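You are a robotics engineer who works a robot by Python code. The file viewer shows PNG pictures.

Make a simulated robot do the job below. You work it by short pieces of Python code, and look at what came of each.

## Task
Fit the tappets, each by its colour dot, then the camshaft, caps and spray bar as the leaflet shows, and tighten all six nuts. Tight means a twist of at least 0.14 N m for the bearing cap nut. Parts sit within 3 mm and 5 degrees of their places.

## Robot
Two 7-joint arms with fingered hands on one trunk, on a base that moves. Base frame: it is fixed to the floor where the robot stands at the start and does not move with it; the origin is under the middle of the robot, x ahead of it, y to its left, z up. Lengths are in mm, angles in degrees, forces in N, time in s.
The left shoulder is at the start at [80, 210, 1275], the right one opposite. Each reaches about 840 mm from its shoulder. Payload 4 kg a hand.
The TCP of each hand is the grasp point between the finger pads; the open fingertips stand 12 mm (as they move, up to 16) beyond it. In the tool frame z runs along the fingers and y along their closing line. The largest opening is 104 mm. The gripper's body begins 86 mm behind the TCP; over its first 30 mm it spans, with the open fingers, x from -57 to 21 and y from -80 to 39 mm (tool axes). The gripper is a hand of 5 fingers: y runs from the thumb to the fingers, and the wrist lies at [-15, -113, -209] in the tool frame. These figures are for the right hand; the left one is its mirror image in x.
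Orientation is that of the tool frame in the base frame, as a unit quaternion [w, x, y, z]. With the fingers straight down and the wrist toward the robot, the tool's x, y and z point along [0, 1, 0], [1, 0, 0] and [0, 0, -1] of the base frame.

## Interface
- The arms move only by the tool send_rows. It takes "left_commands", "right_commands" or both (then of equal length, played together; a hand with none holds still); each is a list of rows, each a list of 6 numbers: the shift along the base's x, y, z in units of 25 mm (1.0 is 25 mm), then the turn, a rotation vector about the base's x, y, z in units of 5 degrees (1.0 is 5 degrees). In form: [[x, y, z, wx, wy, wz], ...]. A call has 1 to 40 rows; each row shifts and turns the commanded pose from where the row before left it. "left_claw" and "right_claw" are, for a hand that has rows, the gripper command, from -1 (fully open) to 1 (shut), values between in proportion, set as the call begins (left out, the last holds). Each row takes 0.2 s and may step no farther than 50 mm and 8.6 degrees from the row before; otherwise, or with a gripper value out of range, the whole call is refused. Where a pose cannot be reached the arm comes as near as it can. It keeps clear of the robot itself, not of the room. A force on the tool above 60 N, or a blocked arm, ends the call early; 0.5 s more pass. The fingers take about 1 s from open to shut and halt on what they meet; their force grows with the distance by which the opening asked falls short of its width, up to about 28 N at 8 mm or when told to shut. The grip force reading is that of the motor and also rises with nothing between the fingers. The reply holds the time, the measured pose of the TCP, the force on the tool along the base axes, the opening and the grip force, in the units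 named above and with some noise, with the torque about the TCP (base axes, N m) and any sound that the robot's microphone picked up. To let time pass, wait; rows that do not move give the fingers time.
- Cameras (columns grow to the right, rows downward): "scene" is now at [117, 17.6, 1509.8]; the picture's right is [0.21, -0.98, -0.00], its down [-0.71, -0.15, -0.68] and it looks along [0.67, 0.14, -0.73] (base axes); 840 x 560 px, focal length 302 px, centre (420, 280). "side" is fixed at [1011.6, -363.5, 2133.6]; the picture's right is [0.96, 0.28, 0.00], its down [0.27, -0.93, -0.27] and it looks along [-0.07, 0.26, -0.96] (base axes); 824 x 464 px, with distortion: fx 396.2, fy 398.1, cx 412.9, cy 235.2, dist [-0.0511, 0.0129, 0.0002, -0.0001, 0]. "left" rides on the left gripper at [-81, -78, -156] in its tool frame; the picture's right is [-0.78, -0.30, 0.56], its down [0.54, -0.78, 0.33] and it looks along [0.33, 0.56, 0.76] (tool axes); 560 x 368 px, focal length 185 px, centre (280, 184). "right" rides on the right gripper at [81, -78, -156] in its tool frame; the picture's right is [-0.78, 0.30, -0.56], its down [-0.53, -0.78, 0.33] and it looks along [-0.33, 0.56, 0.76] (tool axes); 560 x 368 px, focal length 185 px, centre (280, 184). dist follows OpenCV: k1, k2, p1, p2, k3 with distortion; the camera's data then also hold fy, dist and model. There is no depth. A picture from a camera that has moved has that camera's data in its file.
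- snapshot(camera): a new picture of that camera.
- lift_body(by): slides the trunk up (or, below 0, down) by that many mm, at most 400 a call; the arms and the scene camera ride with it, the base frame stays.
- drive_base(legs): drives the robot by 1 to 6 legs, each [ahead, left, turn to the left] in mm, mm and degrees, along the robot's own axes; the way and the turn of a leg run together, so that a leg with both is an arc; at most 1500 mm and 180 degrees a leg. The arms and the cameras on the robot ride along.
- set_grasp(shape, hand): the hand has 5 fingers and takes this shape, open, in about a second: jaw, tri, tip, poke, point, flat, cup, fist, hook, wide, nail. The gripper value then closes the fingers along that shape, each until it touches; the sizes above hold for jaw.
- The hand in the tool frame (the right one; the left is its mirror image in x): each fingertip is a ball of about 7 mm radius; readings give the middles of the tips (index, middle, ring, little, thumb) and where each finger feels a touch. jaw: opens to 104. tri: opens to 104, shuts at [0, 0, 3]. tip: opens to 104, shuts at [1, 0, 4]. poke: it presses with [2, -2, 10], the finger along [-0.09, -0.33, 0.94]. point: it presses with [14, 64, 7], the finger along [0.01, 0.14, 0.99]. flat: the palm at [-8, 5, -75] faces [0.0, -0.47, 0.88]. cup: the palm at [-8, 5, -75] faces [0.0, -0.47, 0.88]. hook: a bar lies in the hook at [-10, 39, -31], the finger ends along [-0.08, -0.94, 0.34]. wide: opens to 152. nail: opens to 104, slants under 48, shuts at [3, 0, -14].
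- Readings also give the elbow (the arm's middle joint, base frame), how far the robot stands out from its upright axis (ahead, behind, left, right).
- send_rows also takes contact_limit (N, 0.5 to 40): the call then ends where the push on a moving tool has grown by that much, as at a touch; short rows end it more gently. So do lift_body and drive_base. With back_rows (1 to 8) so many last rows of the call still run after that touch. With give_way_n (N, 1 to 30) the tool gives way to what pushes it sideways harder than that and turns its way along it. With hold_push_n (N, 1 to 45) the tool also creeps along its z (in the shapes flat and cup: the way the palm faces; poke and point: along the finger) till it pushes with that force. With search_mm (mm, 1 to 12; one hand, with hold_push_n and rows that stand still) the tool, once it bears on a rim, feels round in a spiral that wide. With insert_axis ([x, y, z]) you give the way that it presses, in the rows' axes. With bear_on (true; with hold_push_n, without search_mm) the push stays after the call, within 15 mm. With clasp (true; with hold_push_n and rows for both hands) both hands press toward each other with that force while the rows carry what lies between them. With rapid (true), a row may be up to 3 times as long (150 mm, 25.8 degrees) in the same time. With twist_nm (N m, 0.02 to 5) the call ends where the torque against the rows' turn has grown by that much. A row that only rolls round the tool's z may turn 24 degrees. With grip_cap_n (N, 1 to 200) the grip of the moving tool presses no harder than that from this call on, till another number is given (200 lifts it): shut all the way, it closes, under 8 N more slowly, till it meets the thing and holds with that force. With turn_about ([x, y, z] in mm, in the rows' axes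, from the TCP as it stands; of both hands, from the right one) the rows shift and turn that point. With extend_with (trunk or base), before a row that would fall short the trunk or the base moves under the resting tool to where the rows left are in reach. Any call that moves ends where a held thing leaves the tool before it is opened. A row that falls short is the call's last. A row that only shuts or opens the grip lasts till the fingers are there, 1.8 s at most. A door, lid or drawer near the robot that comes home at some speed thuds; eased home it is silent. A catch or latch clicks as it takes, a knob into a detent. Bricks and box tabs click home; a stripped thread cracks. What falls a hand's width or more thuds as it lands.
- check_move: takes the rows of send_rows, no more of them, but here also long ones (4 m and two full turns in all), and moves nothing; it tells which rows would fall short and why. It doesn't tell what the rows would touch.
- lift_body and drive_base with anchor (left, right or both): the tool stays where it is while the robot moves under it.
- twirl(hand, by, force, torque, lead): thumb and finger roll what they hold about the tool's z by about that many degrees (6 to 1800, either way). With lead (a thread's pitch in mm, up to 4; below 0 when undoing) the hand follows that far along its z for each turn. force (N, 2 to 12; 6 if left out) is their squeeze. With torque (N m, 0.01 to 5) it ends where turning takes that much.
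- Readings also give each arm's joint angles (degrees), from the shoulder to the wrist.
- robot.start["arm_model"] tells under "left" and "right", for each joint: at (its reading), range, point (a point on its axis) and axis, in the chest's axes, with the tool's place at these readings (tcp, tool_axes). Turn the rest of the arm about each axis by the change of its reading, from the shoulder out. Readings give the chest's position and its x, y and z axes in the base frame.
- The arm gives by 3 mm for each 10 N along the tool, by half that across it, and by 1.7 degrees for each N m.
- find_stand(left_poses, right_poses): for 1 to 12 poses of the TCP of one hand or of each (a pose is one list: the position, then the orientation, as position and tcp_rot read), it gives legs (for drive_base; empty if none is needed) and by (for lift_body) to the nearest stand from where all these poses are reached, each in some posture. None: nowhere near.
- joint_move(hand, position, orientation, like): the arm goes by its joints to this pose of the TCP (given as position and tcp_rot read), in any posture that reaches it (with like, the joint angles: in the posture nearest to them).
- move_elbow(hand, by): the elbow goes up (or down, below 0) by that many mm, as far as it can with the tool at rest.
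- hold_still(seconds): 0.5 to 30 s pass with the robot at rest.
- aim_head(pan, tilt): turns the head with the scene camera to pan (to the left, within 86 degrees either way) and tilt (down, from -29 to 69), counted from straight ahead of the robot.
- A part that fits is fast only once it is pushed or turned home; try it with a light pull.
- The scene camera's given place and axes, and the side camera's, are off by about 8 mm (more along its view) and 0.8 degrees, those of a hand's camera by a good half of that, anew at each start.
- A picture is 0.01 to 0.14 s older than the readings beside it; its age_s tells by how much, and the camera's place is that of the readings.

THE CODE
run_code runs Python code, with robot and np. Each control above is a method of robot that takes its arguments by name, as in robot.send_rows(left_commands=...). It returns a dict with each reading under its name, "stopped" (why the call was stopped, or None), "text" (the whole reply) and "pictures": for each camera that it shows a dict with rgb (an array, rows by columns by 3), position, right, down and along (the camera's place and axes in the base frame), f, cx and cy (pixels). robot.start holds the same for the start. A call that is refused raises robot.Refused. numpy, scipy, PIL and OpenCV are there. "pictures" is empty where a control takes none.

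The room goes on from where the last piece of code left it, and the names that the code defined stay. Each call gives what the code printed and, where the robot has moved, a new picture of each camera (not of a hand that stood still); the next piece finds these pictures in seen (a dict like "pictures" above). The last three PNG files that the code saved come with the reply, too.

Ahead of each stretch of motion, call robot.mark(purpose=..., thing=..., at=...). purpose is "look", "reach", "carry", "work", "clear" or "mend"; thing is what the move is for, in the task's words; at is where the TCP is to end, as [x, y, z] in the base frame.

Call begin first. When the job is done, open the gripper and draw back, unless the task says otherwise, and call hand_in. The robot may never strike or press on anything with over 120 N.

Request:
begin()

```text
The code runs in /workdir/runs/start0.
t: 0.0
left_position: [535.6, 286.1, 1205.9]
left_tcp_rot: [-0.001, 0.707, 0.707, 0.0]
left_force: [-0.1, 0.4, 0.3]
left_wrist_torque: [-0.02, -0.02, -0.03]
left_grip_width: 103.8
left_gripper_force: 0.0
left_shape: jaw
left_fingertips: [[-6.7, 57.4, 2.9], [10.9, 59.5, 4.2], [27.9, 60.7, 0.1], [42.4, 57.1, -18.6], [-0.8, -59.2, 2.1]]
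left_joint angles: [33.7, 68.3, -23.9, 93.9, 36.0, -115.2, 11.8]
left_elbow: [304.1, 366.5, 1146.5]
right_position: [467.6, -488.4, 1193.5]
right_tcp_rot: [0.0, 0.707, 0.707, -0.001]
right_force: [-0.4, 0.7, 0.6]
right_wrist_torque: [-0.01, 0.02, -0.03]
right_grip_width: 103.9
right_gripper_force: 0.1
right_shape: jaw
right_fingertips: [[6.1, 57.3, 2.9], [-10.6, 59.5, 4.3], [-27.8, 58.7, -0.3], [-43.2, 57.4, -18.6], [-0.4, -59.4, 2.3]]
right_joint angles: [79.2, 80.2, -49.1, 83.6, 75.4, -91.6, -4.3]
right_elbow: [124.6, -501.1, 1209.3]
trunk travel left (down, up): [-650.0, 190.0]
robot x, y, heading: [-2.6, -0.3, -0.2]
stands out: [612.0, 270.0, 435.0, 560.0]
chest position: [1.1, -0.4, 1276.2]
chest axes: [[1.0, 0.0, -0.0013], [0.0, 1.0, 0.0003], [0.0013, -0.0003, 1.0]]
head pan, tilt: [11.9, 46.7]
at 0 s; pictures: scene, right, left, side
```

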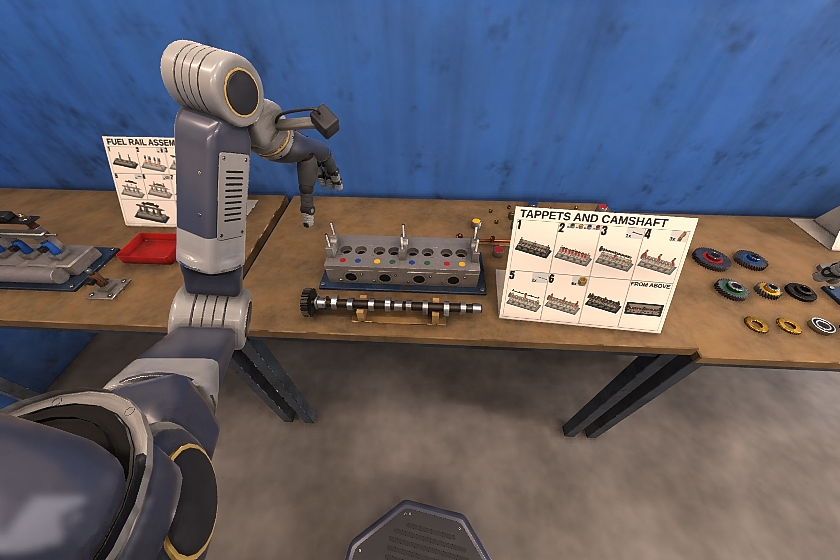

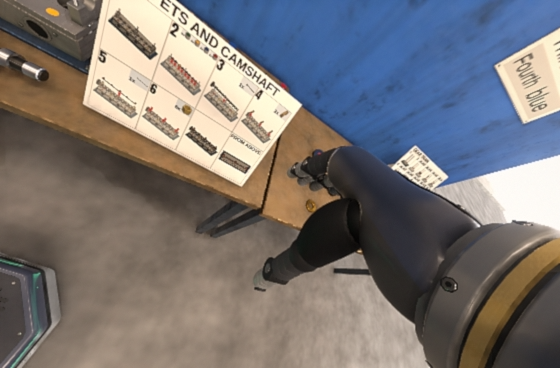

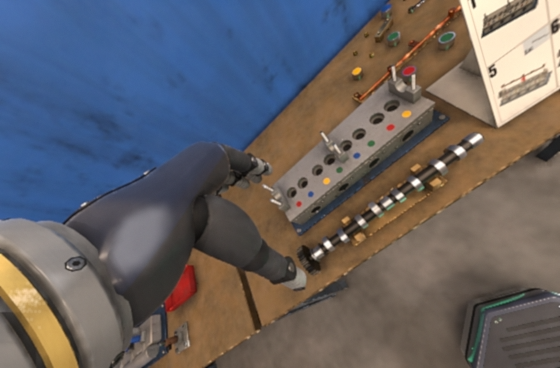

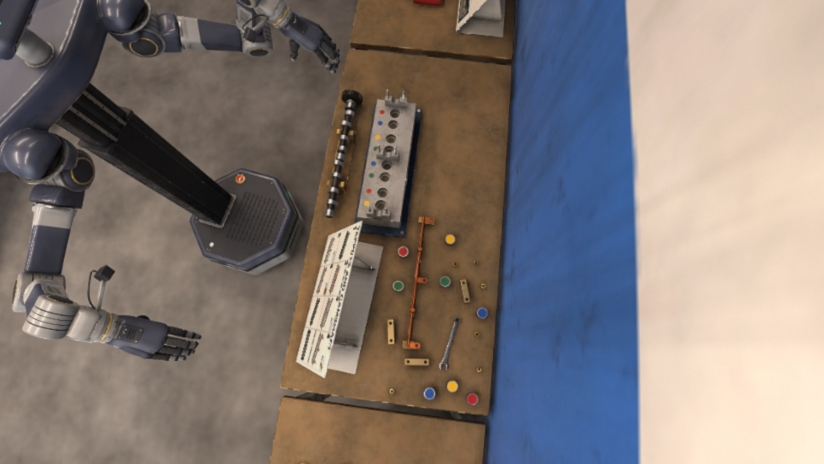

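```python
from PIL import Image
import cv2, json
P=robot.start['pictures']
for k,v in P.items():
    print(k,{a:(np.round(b,4).tolist() if a!='rgb' and not isinstance(b,str) else None) for a,b in v.items()})
def crop(pic,box,s,name):
    im=Image.fromarray(pic['rgb'] if isinstance(pic,dict) else pic).crop(box)
    im=im.resize((int(im.width*s),int(im.height*s)),Image.BICUBIC); im.save(name)
crop(P['scene'],(490,195,710,345),6,'a.png')
crop(P['side'],(280,60,520,430),4,'b.png')
crop(P['scene'],(290,190,520,340),6,'c.png')
print(json.dumps(robot.start['arm_model']))
print(robot.start.keys())
```

```text
scene {'position': [117.0, 17.6, 1509.8], 'right': [0.207, -0.9783, -0.0006], 'down': [-0.7134, -0.1506, -0.6844], 'along': [0.6695, 0.1421, -0.7291], 'f': 302.1, 'cx': 420.0, 'cy': 280.0, 'age_s': 0.034, 'rgb': None}
right {'position': [389.0, -408.4, 1348.0], 'right': [0.295, -0.7763, 0.557], 'down': [-0.7774, -0.5339, -0.3326], 'along': [0.5556, -0.3349, -0.761], 'f': 185.3, 'cx': 280.0, 'cy': 184.0, 'age_s': 0.044, 'rgb': None}
left {'position': [458.4, 204.3, 1363.2], 'right': [-0.2966, -0.7757, -0.5571], 'down': [-0.7769, 0.5352, -0.3314], 'along': [0.5552, 0.3346, -0.7614], 'f': 185.3, 'cx': 280.0, 'cy': 184.0, 'age_s': 0.045, 'rgb': None}
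side {'position': [1011.6, -363.5, 2133.6], 'right': [0.9605, 0.2783, 0.0], 'down': [0.268, -0.9251, -0.269], 'along': [-0.0749, 0.2584, -0.9631], 'f': 396.2, 'cx': 412.9, 'cy': 235.2, 'fy': 398.1, 'dist': [-0.0511, 0.0129, 0.0002, -0.0001, 0.0], 'model': None, 'age_s': 0.041, 'rgb': None}
{"left": {"at": [33.67, 68.32, -23.89, 93.95, 35.97, -115.19, 11.81], "range": [[-107.0, 107.0], [-66.0, 124.0], [-147.0, 147.0], [2.0, 147.0], [-164.0, 164.0], [-115.0, 115.0], [-172.0, 172.0]], "point": [[78.3, 210.4, 69.0], [78.4, 210.4, -1.0], [148.0, 256.8, -34.2], [300.5, 367.9, -128.6], [327.5, 340.1, -38.5], [419.3, 302.5, 139.7], [461.5, 302.4, 83.9]], "axis": [[-0.0013, 0.0003, 1.0], [0.5544, -0.8322, 0.001], [-0.7738, -0.5151, 0.3685], [0.3829, -0.844, -0.3756], [-0.4501, 0.1846, -0.8737], [-0.1639, -0.9789, -0.1224], [-0.6029, 0.0011, 0.7979]], "slides": [false, false, false, false, false, false, false], "tcp": [533.1, 287.2, -69.4], "tool_axes": [[0.0005, 1.0, -0.001], [1.0, -0.0005, 0.0013], [0.0013, -0.001, -1.0]]}, "right": {"at": [79.19, 80.23, -49.14, 83.62, 75.44, -91.57, -4.32], "range": [[-107.0, 107.0], [-66.0, 124.0], [-147.0, 147.0], [2.0, 147.0], [-164.0, 164.0], [-115.0, 115.0], [-172.0, 172.0]], "point": [[78.3, -209.6, 69.1], [78.4, -209.6, -0.9], [95.1, -296.7, -16.1], [118.6, -500.7, -64.5], [191.4, -488.5, 0.0], [350.3, -503.8, 127.1], [392.5, -503.8, 71.3]], "axis": [[0.0013, -0.0003, -1.0], [-0.9823, -0.1875, -0.0012], [0.185, -0.9681, -0.1692], [-0.6195, -0.2485, 0.7447], [0.7788, -0.0748, 0.6229], [-0.0598, -0.9972, -0.0449], [0.6029, -0.0003, -0.7978]], "slides": [false, false, false, false, false, false, false], "tcp": [464.0, -488.9, -82.0], "tool_axes": [[-0.0002, 1.0, -0.0005], [1.0, 0.0002, 0.0013], [0.0013, -0.0005, -1.0]]}}
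dict_keys(['stopped', 'text', 't', 'left_position', 'left_tcp_rot', 'left_force', 'left_wrist_torque', 'left_grip_width', 'left_gripper_force', 'left_shape', 'left_fingertips', 'left_joint angles', 'left_elbow', 'right_position', 'right_tcp_rot', 'right_force', 'right_wrist_torque', 'right_grip_width', 'right_gripper_force', 'right_shape', 'right_fingertips', 'right_joint angles', 'right_elbow', 'trunk travel left (down, up)', 'robot x, y, heading', 'stands out', 'chest position', 'chest axes', 'head pan, tilt', 'pictures', 'arm_model'])
at 0 s; pictures: a.png, b.png, c.png
```

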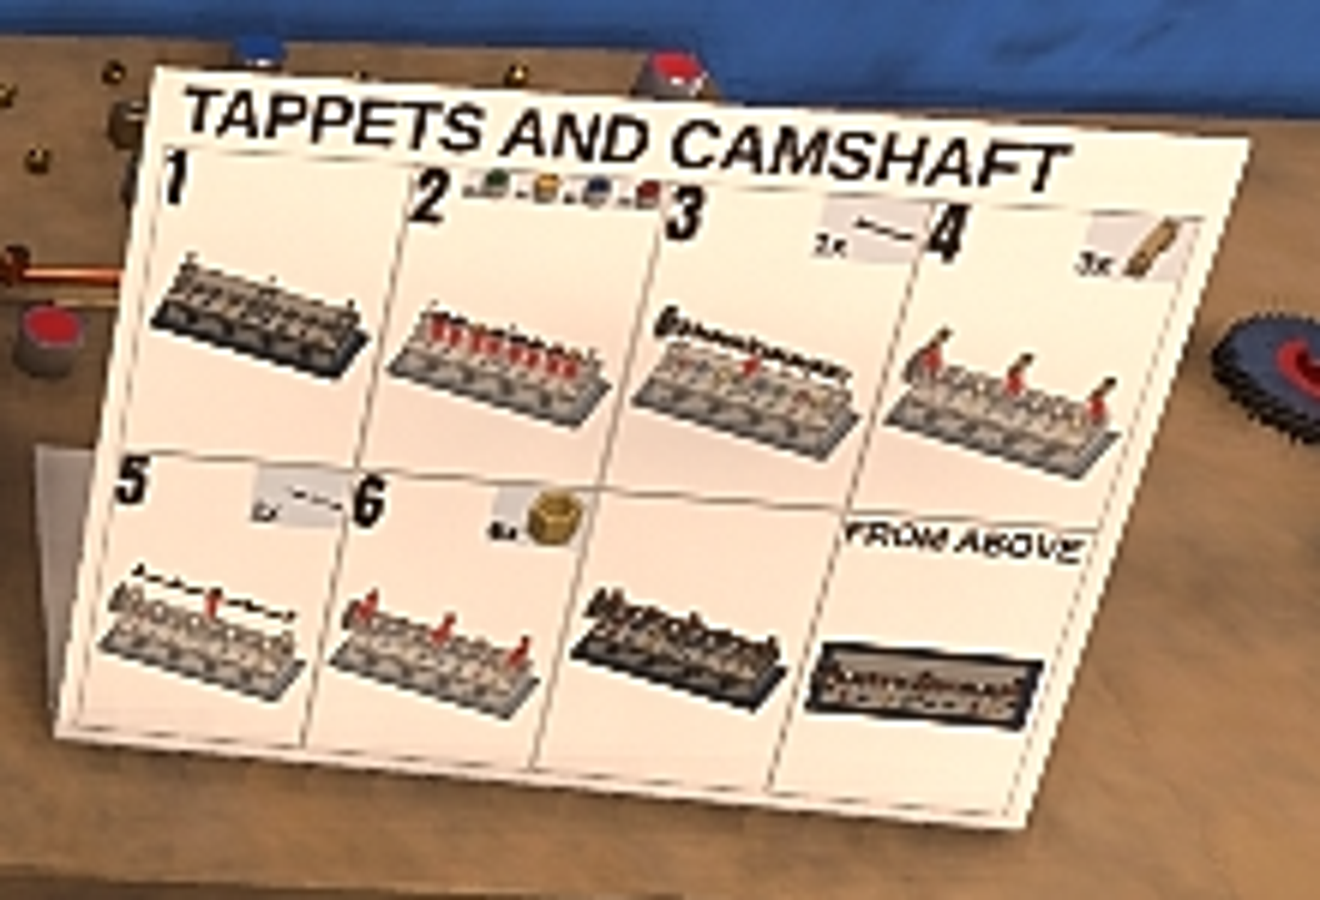

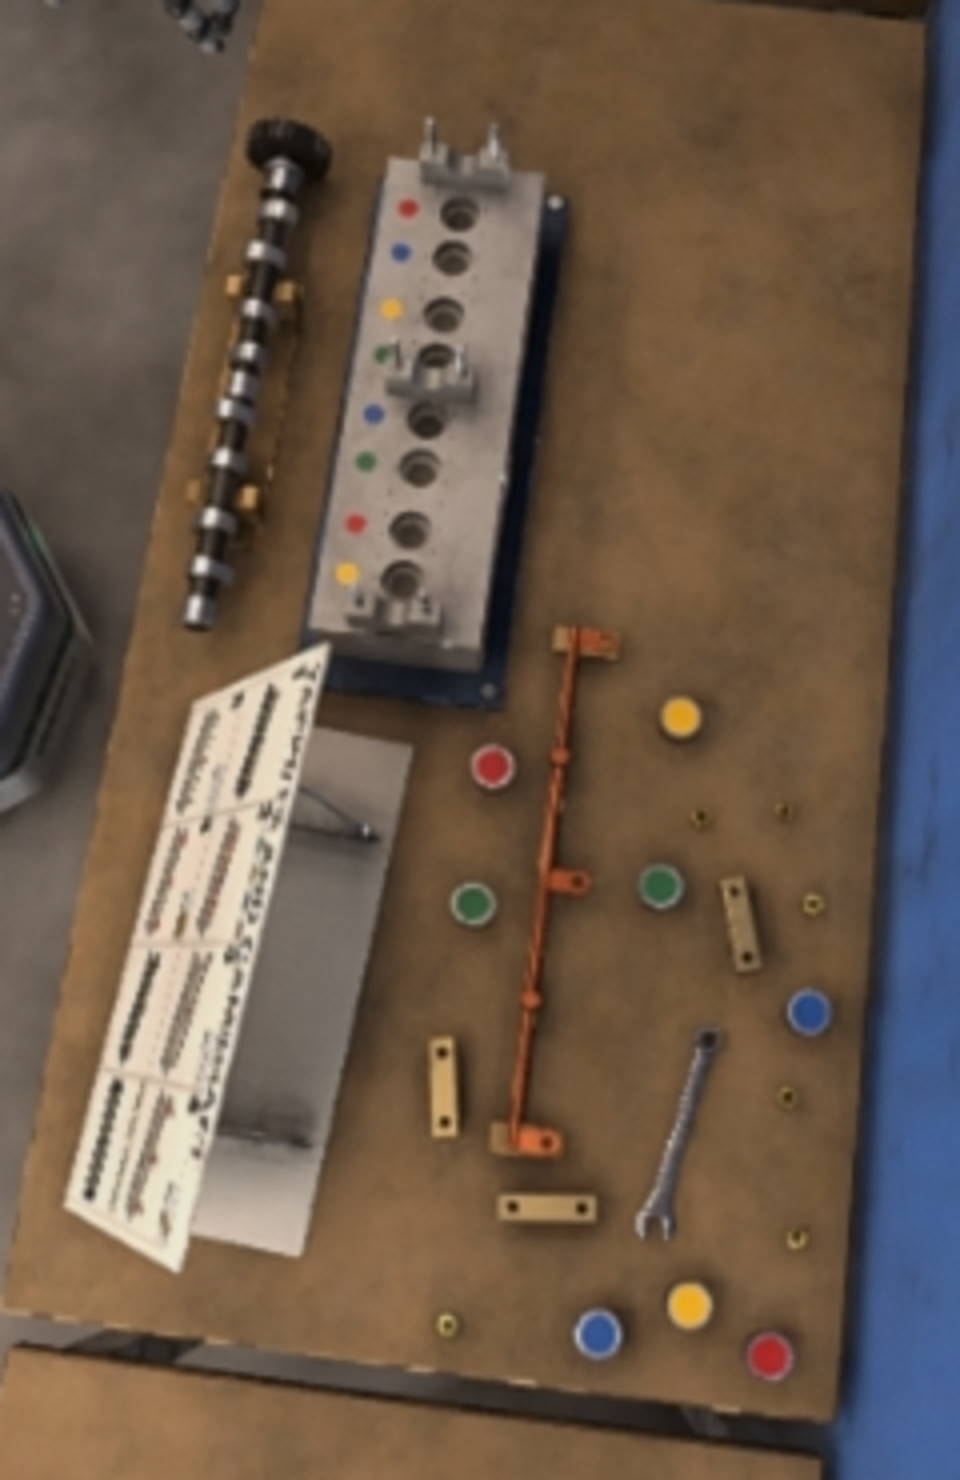

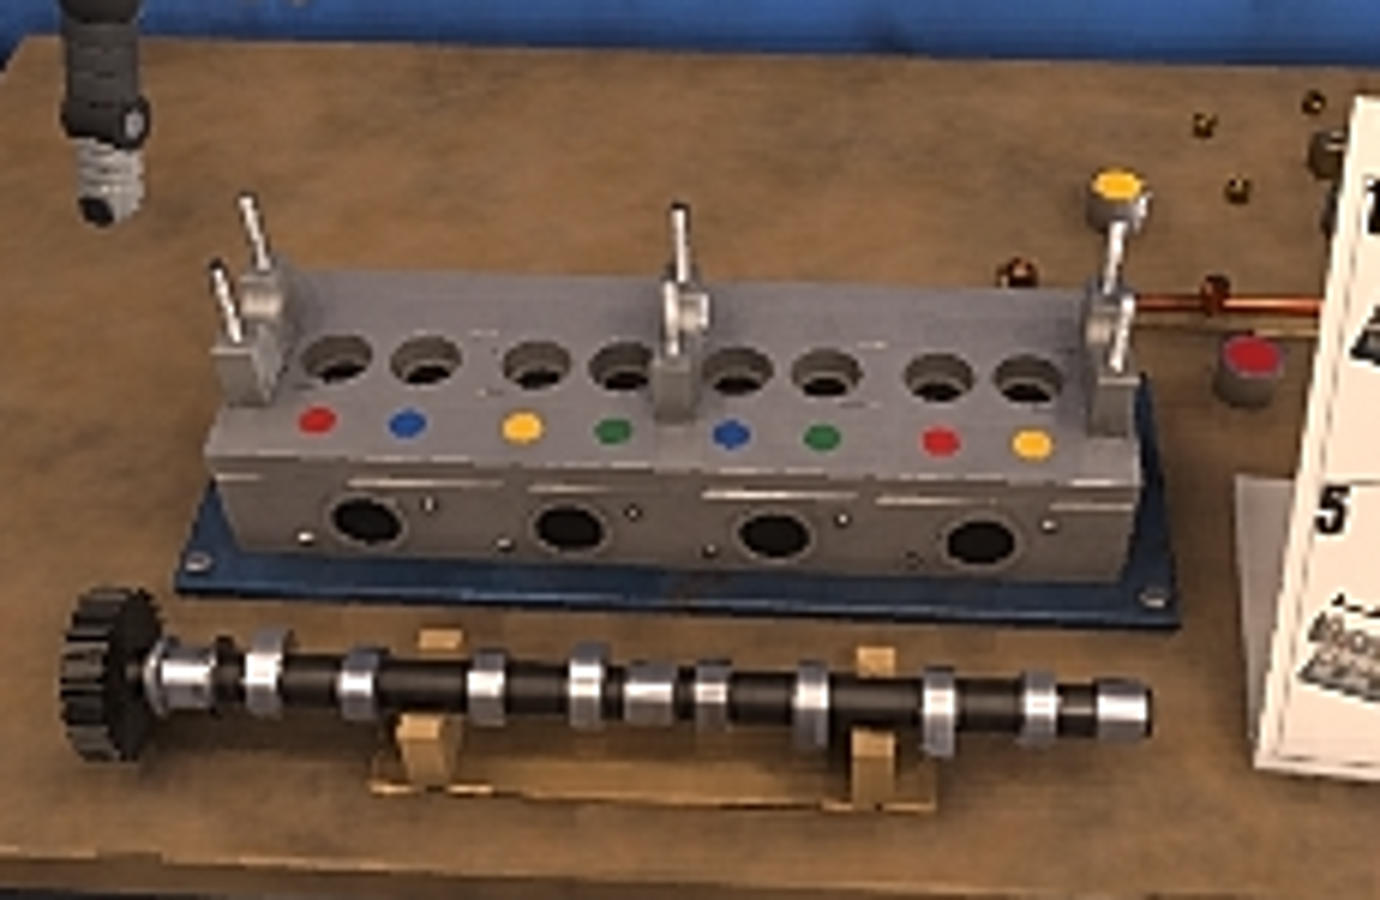

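```python
from scipy.spatial.transform import Rotation as Rot
from scipy.optimize import least_squares
def snap(c,n=1):
    ims=[]
    for i in range(n):
        r=robot.snapshot(camera=c); p=r['pictures'][c]; ims.append(p['rgb'].astype(np.float32))
    p=dict(p); p['rgb']=np.clip(np.mean(ims,0)+.5,0,255).astype(np.uint8); return p
def camR(p):
    R=np.array([p['right'],p['down'],p['along']],float)
    U,_,V=np.linalg.svd(R); return U@V
def Kof(p): return np.array([[p['f'],0,p['cx']],[0,p.get('fy',p['f']),p['cy']],[0,0,1.]])
def ray(p,uv):
    d=np.array(p.get('dist',[0,0,0,0,0]),float)
    n=cv2.undistortPoints(np.array([[uv]],float),Kof(p),d)[0,0]
    v=camR(p).T@np.array([n[0],n[1],1.]); return np.array(p['position'],float),v/np.linalg.norm(v)
def onz(p,uv,z):
    o,v=ray(p,uv); return o+v*(z-o[2])/v[2]
def proj(p,X):
    X=np.atleast_2d(np.array(X,float)); c=(X-np.array(p['position']))@camR(p).T
    d=np.array(p.get('dist',[0,0,0,0,0]),float)
    uv,_=cv2.projectPoints(c,np.zeros(3),np.zeros(3),Kof(p),d); return uv[:,0]
def tri(obs):
    A=np.zeros((3,3));b=np.zeros(3)
    for p,uv in obs:
        o,v=ray(p,uv); M=np.eye(3)-np.outer(v,v); A+=M;b+=M@o
    X=np.linalg.solve(A,b)
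    return X,[np.round(proj(p,X)[0]-np.array(uv),1).tolist() for p,uv in obs]
S0={c:snap(c,8) for c in ['scene','side','left','right']}
crop(S0['scene'],(490,195,710,345),6,'a.png')
crop(S0['left'],(440,0,560,130),8,'b.png')
crop(S0['right'],(70,0,310,200),6,'c.png')
```

```text
at 0 s; pictures: a.png, b.png, c.png
```

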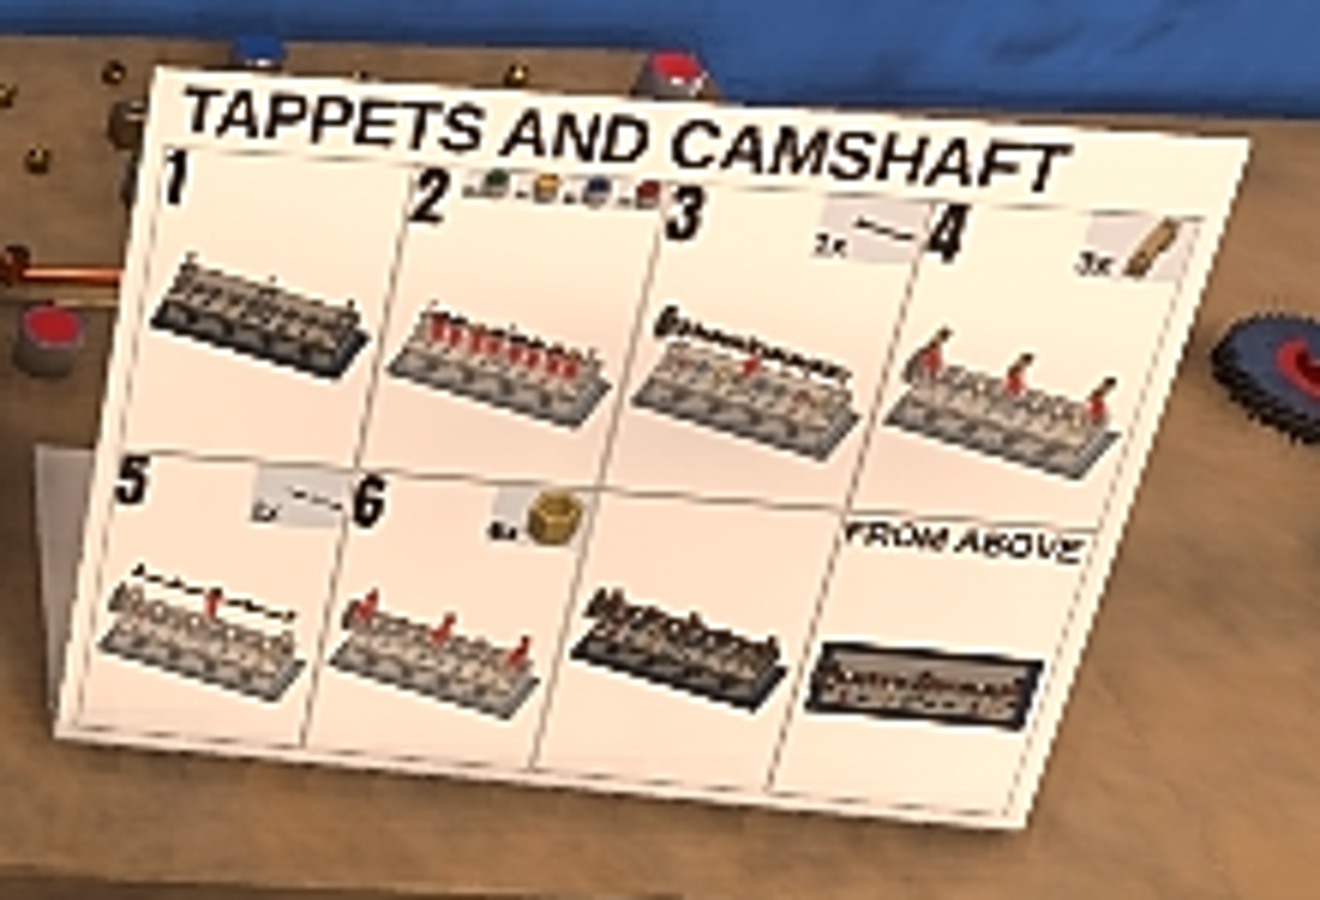

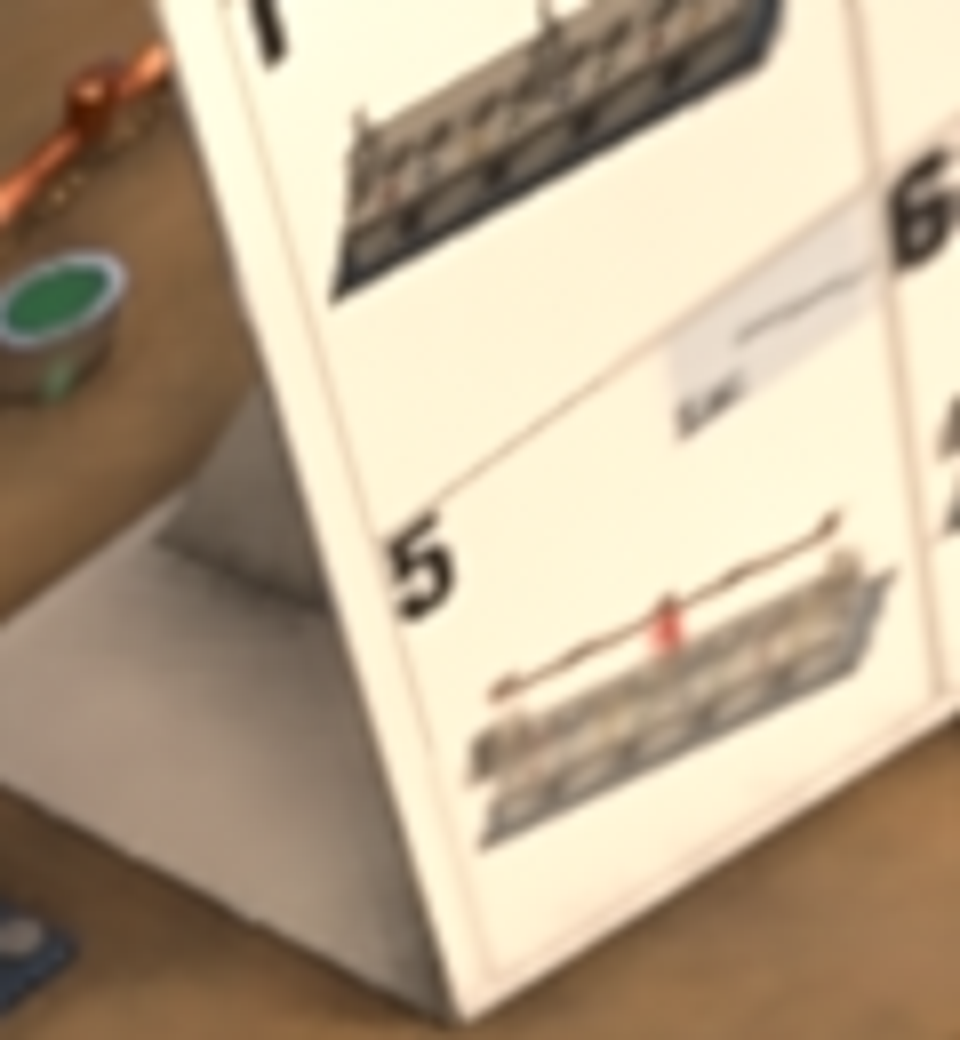

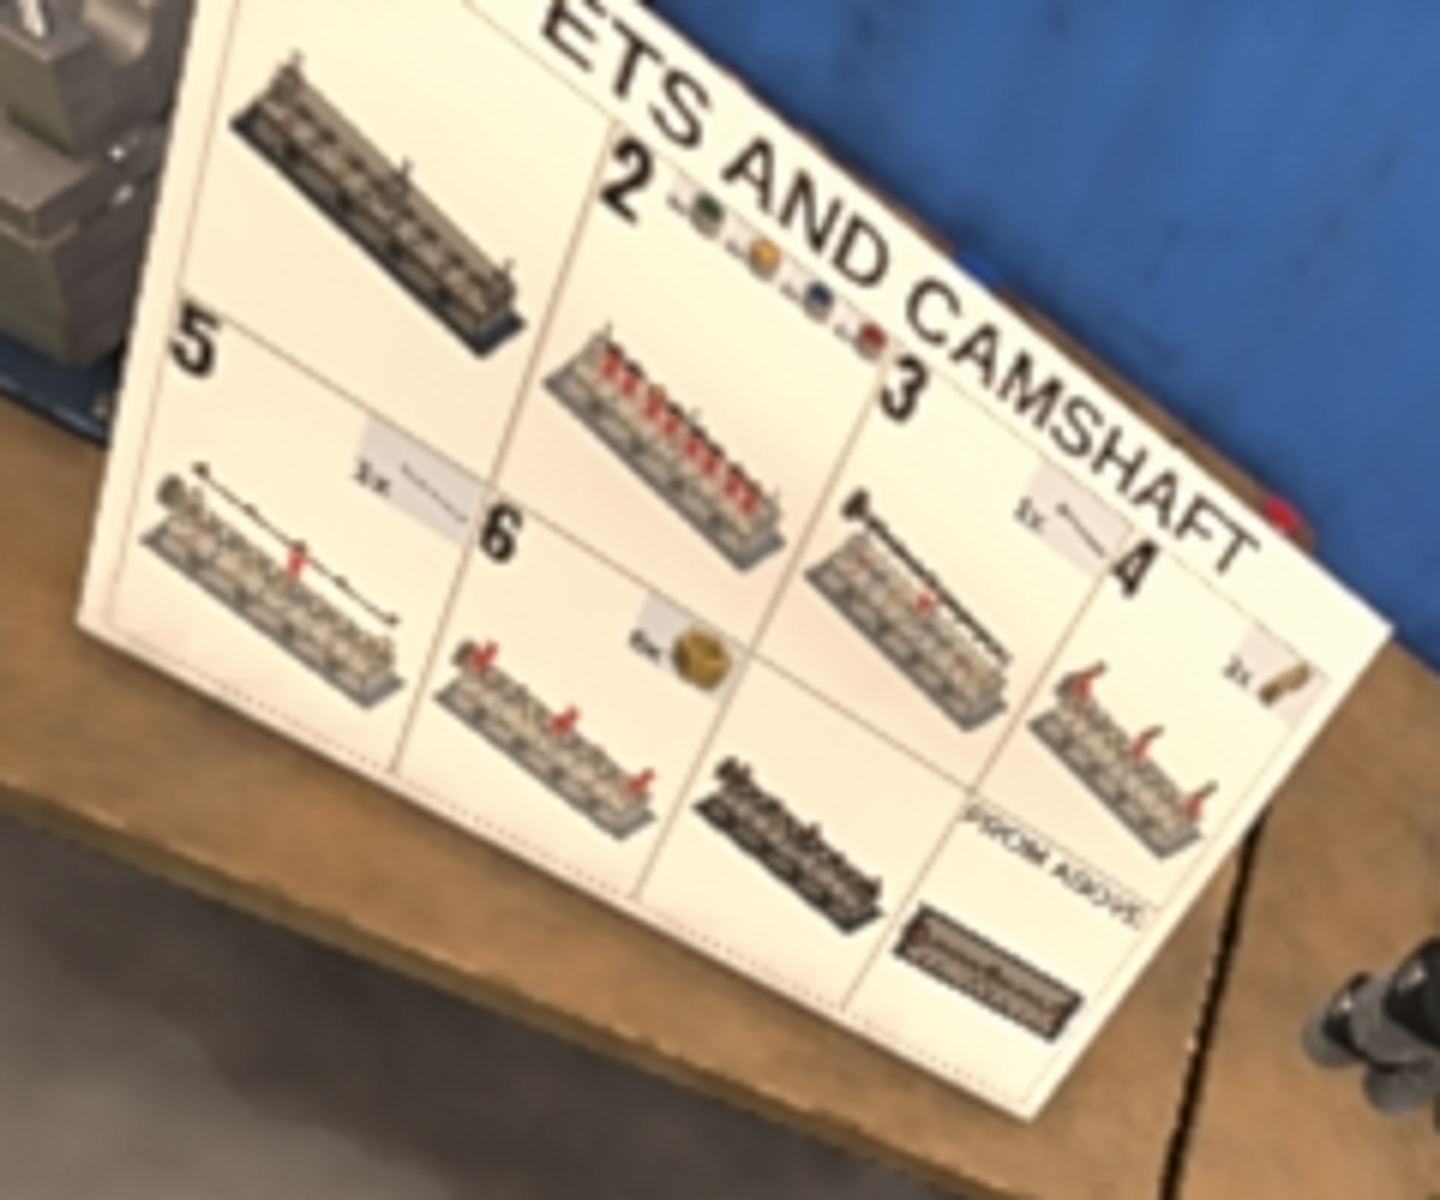

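```python
def blobs(p,box=None,amin=4):
    im=p['rgb']; hsv=cv2.cvtColor(im,cv2.COLOR_RGB2HSV).astype(int)
    H,S,V=hsv[...,0],hsv[...,1],hsv[...,2]
    M={'red':((H>168)|(H<3))&(S>120)&(V>90),'yel':(H>15)&(H<30)&(S>150)&(V>170),'grn':(H>50)&(H<90)&(S>70)&(V>50),'blu':(H>100)&(H<122)&(S>100)&(V>95)}
    out=[]
    for k,m in M.items():
        m=m.astype(np.uint8)
        if box is not None:
            mm=np.zeros_like(m); mm[box[1]:box[3],box[0]:box[2]]=1; m=m*mm
        n,l,st,c=cv2.connectedComponentsWithStats(m)
        for i in range(1,n):
            if amin<=st[i,4]<1500: out.append((k,np.round(c[i],2).tolist(),int(st[i,4]),st[i,2:4].tolist()))
    return out
for c,box in [('scene',(320,200,620,275)),('side',(355,100,495,415)),('left',(280,0,470,215))]:
    print(c)
    for b in blobs(S0[c],box): print('  ',b)
crop(S0['left'],(260,0,500,280),5,'b.png')
```

```text
scene
   ('red', [602.2, 205.63], 30, [9, 5])
   ('red', [498.29, 248.67], 45, [9, 6])
   ('red', [342.38, 259.57], 21, [6, 4])
   ('red', [446.36, 263.32], 22, [6, 5])
   ('yel', [475.86, 220.45], 22, [7, 5])
   ('yel', [376.54, 260.85], 13, [4, 4])
   ('yel', [461.79, 263.64], 14, [5, 4])
   ('grn', [391.93, 261.4], 15, [5, 4])
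   ('grn', [426.72, 262.44], 18, [6, 4])
   ('blu', [532.68, 202.0], 19, [7, 3])
   ('blu', [583.5, 200.0], 4, [4, 1])
   ('blu', [611.89, 204.07], 151, [23, 11])
   ('blu', [357.4, 260.4], 15, [4, 4])
   ('blu', [411.2, 262.0], 10, [4, 3])
side
   ('red', [381.5, 111.5], 4, [2, 2])
   ('red', [368.5, 190.5], 4, [2, 2])
   ('red', [402.72, 251.1], 39, [7, 7])
   ('red', [471.75, 398.62], 73, [10, 10])
   ('yel', [377.29, 137.0], 7, [3, 3])
   ('yel', [366.0, 203.0], 9, [3, 3])
   ('yel', [449.57, 238.67], 49, [8, 8])
   ('yel', [451.7, 385.88], 56, [8, 9])
   ('grn', [371.0, 175.0], 5, [3, 3])
   ('grn', [444.73, 281.11], 37, [7, 7])
   ('grn', [397.77, 285.43], 35, [7, 6])
   ('blu', [379.5, 122.5], 4, [2, 2])
   ('blu', [482.04, 312.58], 52, [8, 8])
   ('blu', [429.33, 393.2], 55, [8, 9])
   ('blu', [493.62, 411.0], 13, [3, 9])
left
   ('red', [408.36, 70.18], 80, [12, 9])
   ('red', [390.06, 126.78], 32, [7, 6])
   ('red', [298.5, 203.5], 16, [4, 4])
   ('yel', [356.26, 70.56], 50, [9, 8])
   ('yel', [406.03, 113.58], 33, [7, 6])
   ('yel', [326.1, 180.7], 20, [5, 5])
   ('grn', [392.58, 35.78], 36, [9, 7])
   ('grn', [446.11, 37.02], 55, [12, 7])
   ('grn', [370.65, 143.1], 20, [6, 5])
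   ('grn', [339.0, 169.5], 16, [5, 4])
   ('blu', [356.12, 155.41], 17, [5, 4])
   ('blu', [310.38, 193.62], 13, [4, 4])
at 0 s; pictures: b.png
```

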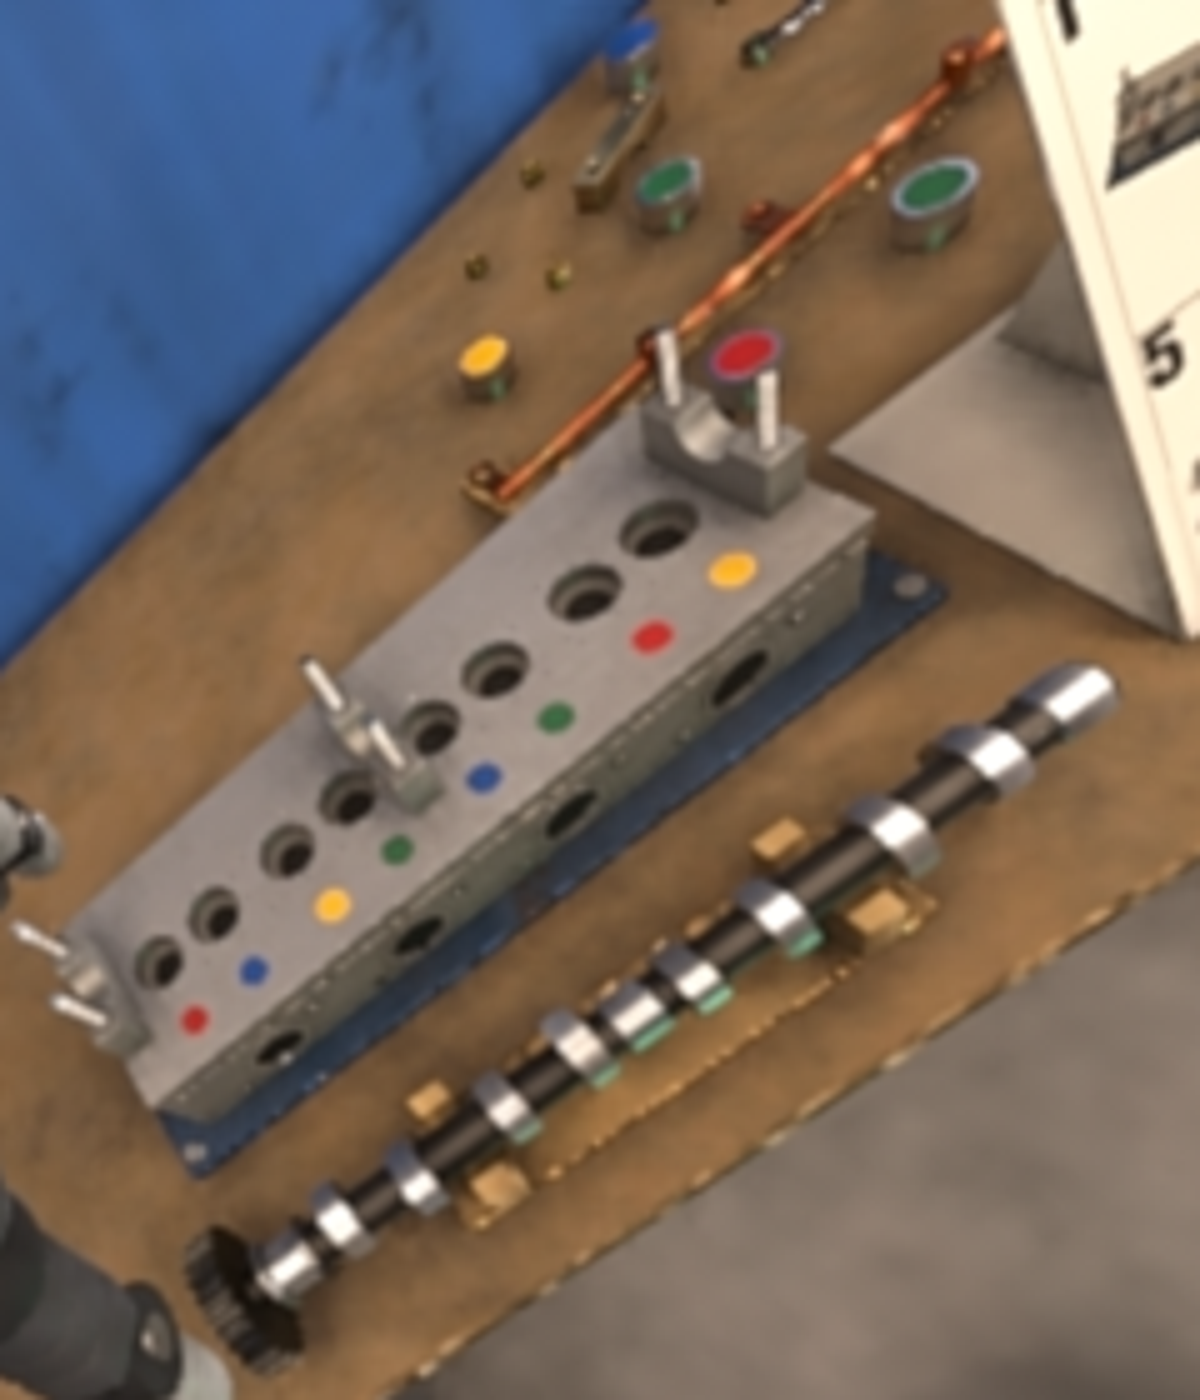

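```python
def sub(p,uv,col,r=5):
    im=p['rgb'].astype(float); u,v=int(round(uv[0])),int(round(uv[1]))
    y0,y1,x0,x1=max(v-r,0),v+r+1,max(u-r,0),u+r+1
    w=im[y0:y1,x0:x1]; R,G,B=w[...,0],w[...,1],w[...,2]
    s={'red':R-G-(G-B)*1.0,'yel':(R+G)/2-B,'grn':G-R,'blu':B-R}[col]
    bd=np.concatenate([s[0],s[-1],s[:,0],s[:,-1]]); b=np.median(bd); t=s.max()
    W=np.clip((s-b)/(t-b)-0.25,0,0.5)
    n,l=cv2.connectedComponents((W>0).astype(np.uint8)); W=W*(l==l[v-y0,u-x0])
    yy,xx=np.mgrid[y0:y0+w.shape[0],x0:x0+w.shape[1]]
    return np.array([(W*xx).sum()/W.sum(),(W*yy).sum()/W.sum()])
dc=['red','blu','yel','grn','blu','grn','red','yel']
ob={}
sc=[(342.4,259.6),(357.4,260.4),(376.5,260.9),(391.9,261.4),(411.2,262),(426.7,262.4),(446.4,263.3),(461.8,263.6)]
sd=[(381.5,111.5),(379.5,122.5),(377.3,137),(375,148.3),(373,163),(371,175),(368.5,190.5),(366,203)]
lf=[(298.5,203.5),(310.4,193.6),(326.1,180.7),(339,169.5),(356.1,155.4),(370.6,143.1),(390,126.8),(406,113.6)]
for i in range(8):
    ob['dot%d'%i]=[(S0['scene'],sub(S0['scene'],sc[i],dc[i])),(S0['left'],sub(S0['left'],lf[i],dc[i],6))]
    if i!=3: ob['dot%d'%i].append((S0['side'],sub(S0['side'],sd[i],dc[i],4)))
TS={'R1':((402.7,251.1),'red'),'R2':((471.8,398.6),'red'),'Y1':((449.6,238.7),'yel'),'Y2':((451.7,385.9),'yel'),'G1':((397.8,285.4),'grn'),'G2':((444.7,281.1),'grn'),'B1':((482,312.6),'blu'),'B2':((429.3,393.2),'blu')}
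for k,(uv,c) in TS.items(): ob[k]=[(S0['side'],sub(S0['side'],uv,c,7))]
ob['R1']+=[(S0['scene'],sub(S0['scene'],(498.3,248.7),'red',7)),(S0['left'],sub(S0['left'],(408.4,70.2),'red',9))]
ob['Y1']+=[(S0['scene'],sub(S0['scene'],(475.9,220.5),'yel',7)),(S0['left'],sub(S0['left'],(356.3,70.6),'yel',8))]
ob['R2']+=[(S0['scene'],sub(S0['scene'],(602.2,205.6),'red',7))]
ob['G1']+=[(S0['left'],sub(S0['left'],(446.1,37),'grn',9))]
ob['G2']+=[(S0['left'],sub(S0['left'],(392.6,35.8),'grn',8))]
for k,o in ob.items():
    if len(o)>1: X,e=tri(o); print(k,np.round(X,1),e)
def uvc(x,y,box,s): return (box[0]+(x+.5)/s-.5, box[1]+(y+.5)/s-.5)
sb=(280,60);cb=(490,195);rb=(70,0)
LC={'TL':[(S0['scene'],uvc(157,67,cb,6)),(S0['side'],uvc(331,641,sb,4))],
'TR':[(S0['scene'],uvc(1251,138,cb,6)),(S0['side'],uvc(181,1275,sb,4)),(S0['right'],uvc(1394,628,rb,6))],
'BL':[(S0['scene'],uvc(52,738,cb,6)),(S0['side'],uvc(192,698,sb,4)),(S0['right'],uvc(76,626,rb,6)),(S0['left'],uvc(458,1027,(440,0),8))],
'BR':[(S0['scene'],uvc(1025,830,cb,6)),(S0['side'],uvc(64,1207,sb,4)),(S0['right'],uvc(1031,1123,rb,6))]}
for k,o in LC.items(): X,e=tri(o); print(k,np.round(X,1),e)
```

```text
dot0 [687.9 364.  921.5] [[0.2, 0.4], [0.9, -0.4], [0.4, -1.0]]
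dot1 [694.9 321.4 921. ] [[0.3, 0.5], [0.9, -0.4], [0.4, -1.0]]
dot2 [703.6 267.1 920.7] [[0.3, 0.6], [0.8, -0.5], [0.5, -1.1]]
dot3 [711.  226.  921.4] [[-0.2, 0.1], [0.1, -0.2]]
dot4 [719.6 169.4 919.9] [[0.3, 0.7], [1.0, -0.6], [0.7, -1.0]]
dot5 [726.6 126.5 919.7] [[0.4, 0.7], [0.9, -0.6], [0.7, -1.1]]
dot6 [735.6  71.7 919.4] [[0.5, 0.8], [0.9, -0.6], [0.7, -1.0]]
dot7 [742.2  28.8 919.6] [[0.6, 0.8], [0.8, -0.6], [0.8, -1.1]]
R1 [897.2 -79.5 862.3] [[1.0, -1.2], [0.8, 0.8], [0.8, -0.6]]
R2 [1226.2 -457.1  868. ] [[1.0, -1.3], [1.4, 0.4]]
Y1 [1035.     4.4  864.2] [[0.8, -1.3], [0.7, 0.8], [0.4, -0.5]]
G1 [ 914.2 -194.8  858.4] [[0.7, -0.4], [1.2, -0.3]]
G2 [1056.1 -138.1  860.1] [[0.8, -0.6], [1.1, -0.3]]
TL [ 785.9  -80.4 1096.9] [[0.7, 0.3], [0.3, -0.6]]
TR [ 824.  -498.8 1092.5] [[1.6, 1.9], [0.9, -0.4], [0.4, -1.6]]
BL [635.6 -93.4 835.2] [[1.1, 2.2], [1.5, 0.7], [-3.2, -3.1], [1.6, -0.3]]
BR [ 672.4 -510.7  837.9] [[2.4, 2.1], [0.7, -0.4], [-0.1, -1.5]]
at 0 s; pictures: none, as the robot has not moved
```

```python
sdp=S0['side']; scp=S0['scene']
for n,uv in {'tab FL':(352,44),'tab FR':(281,387),'tab BR':(488,415),'tab BL':(511,65)}.items(): print(n,np.round(onz(sdp,uv,838)))
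for n,uv in {'FL':(228,334),'FR':(698,350),'BL':(293,196)}.items(): print('scene',n,np.round(onz(scp,uv,838)))
for n,uv in {'legL':(307,422),'legL2':(290,422),'legR':(571,436),'legR2':(593,438)}.items(): print(n,np.round(onz(scp,uv,0)))
crop(sdp,(0,0,412,300),3.3,'a.png')
crop(sdp,(380,205,500,415),7,'b.png')
crop(scp,(220,320,720,560),2.5,'c.png')
```

```text
tab FL [459. 672. 838.]
tab FR [ 653. -597.  838.]
tab BR [1288. -496.  838.]
tab BL [1088.  751.  838.]
scene FL [441. 599. 838.]
scene FR [ 642. -582.  838.]
scene BL [1091.  760.  838.]
legL [486. 646.   0.]
legL2 [469. 725.   0.]
legR [ 681. -575.    0.]
legR2 [ 693. -672.    0.]
at 0 s; pictures: a.png, b.png, c.png
```

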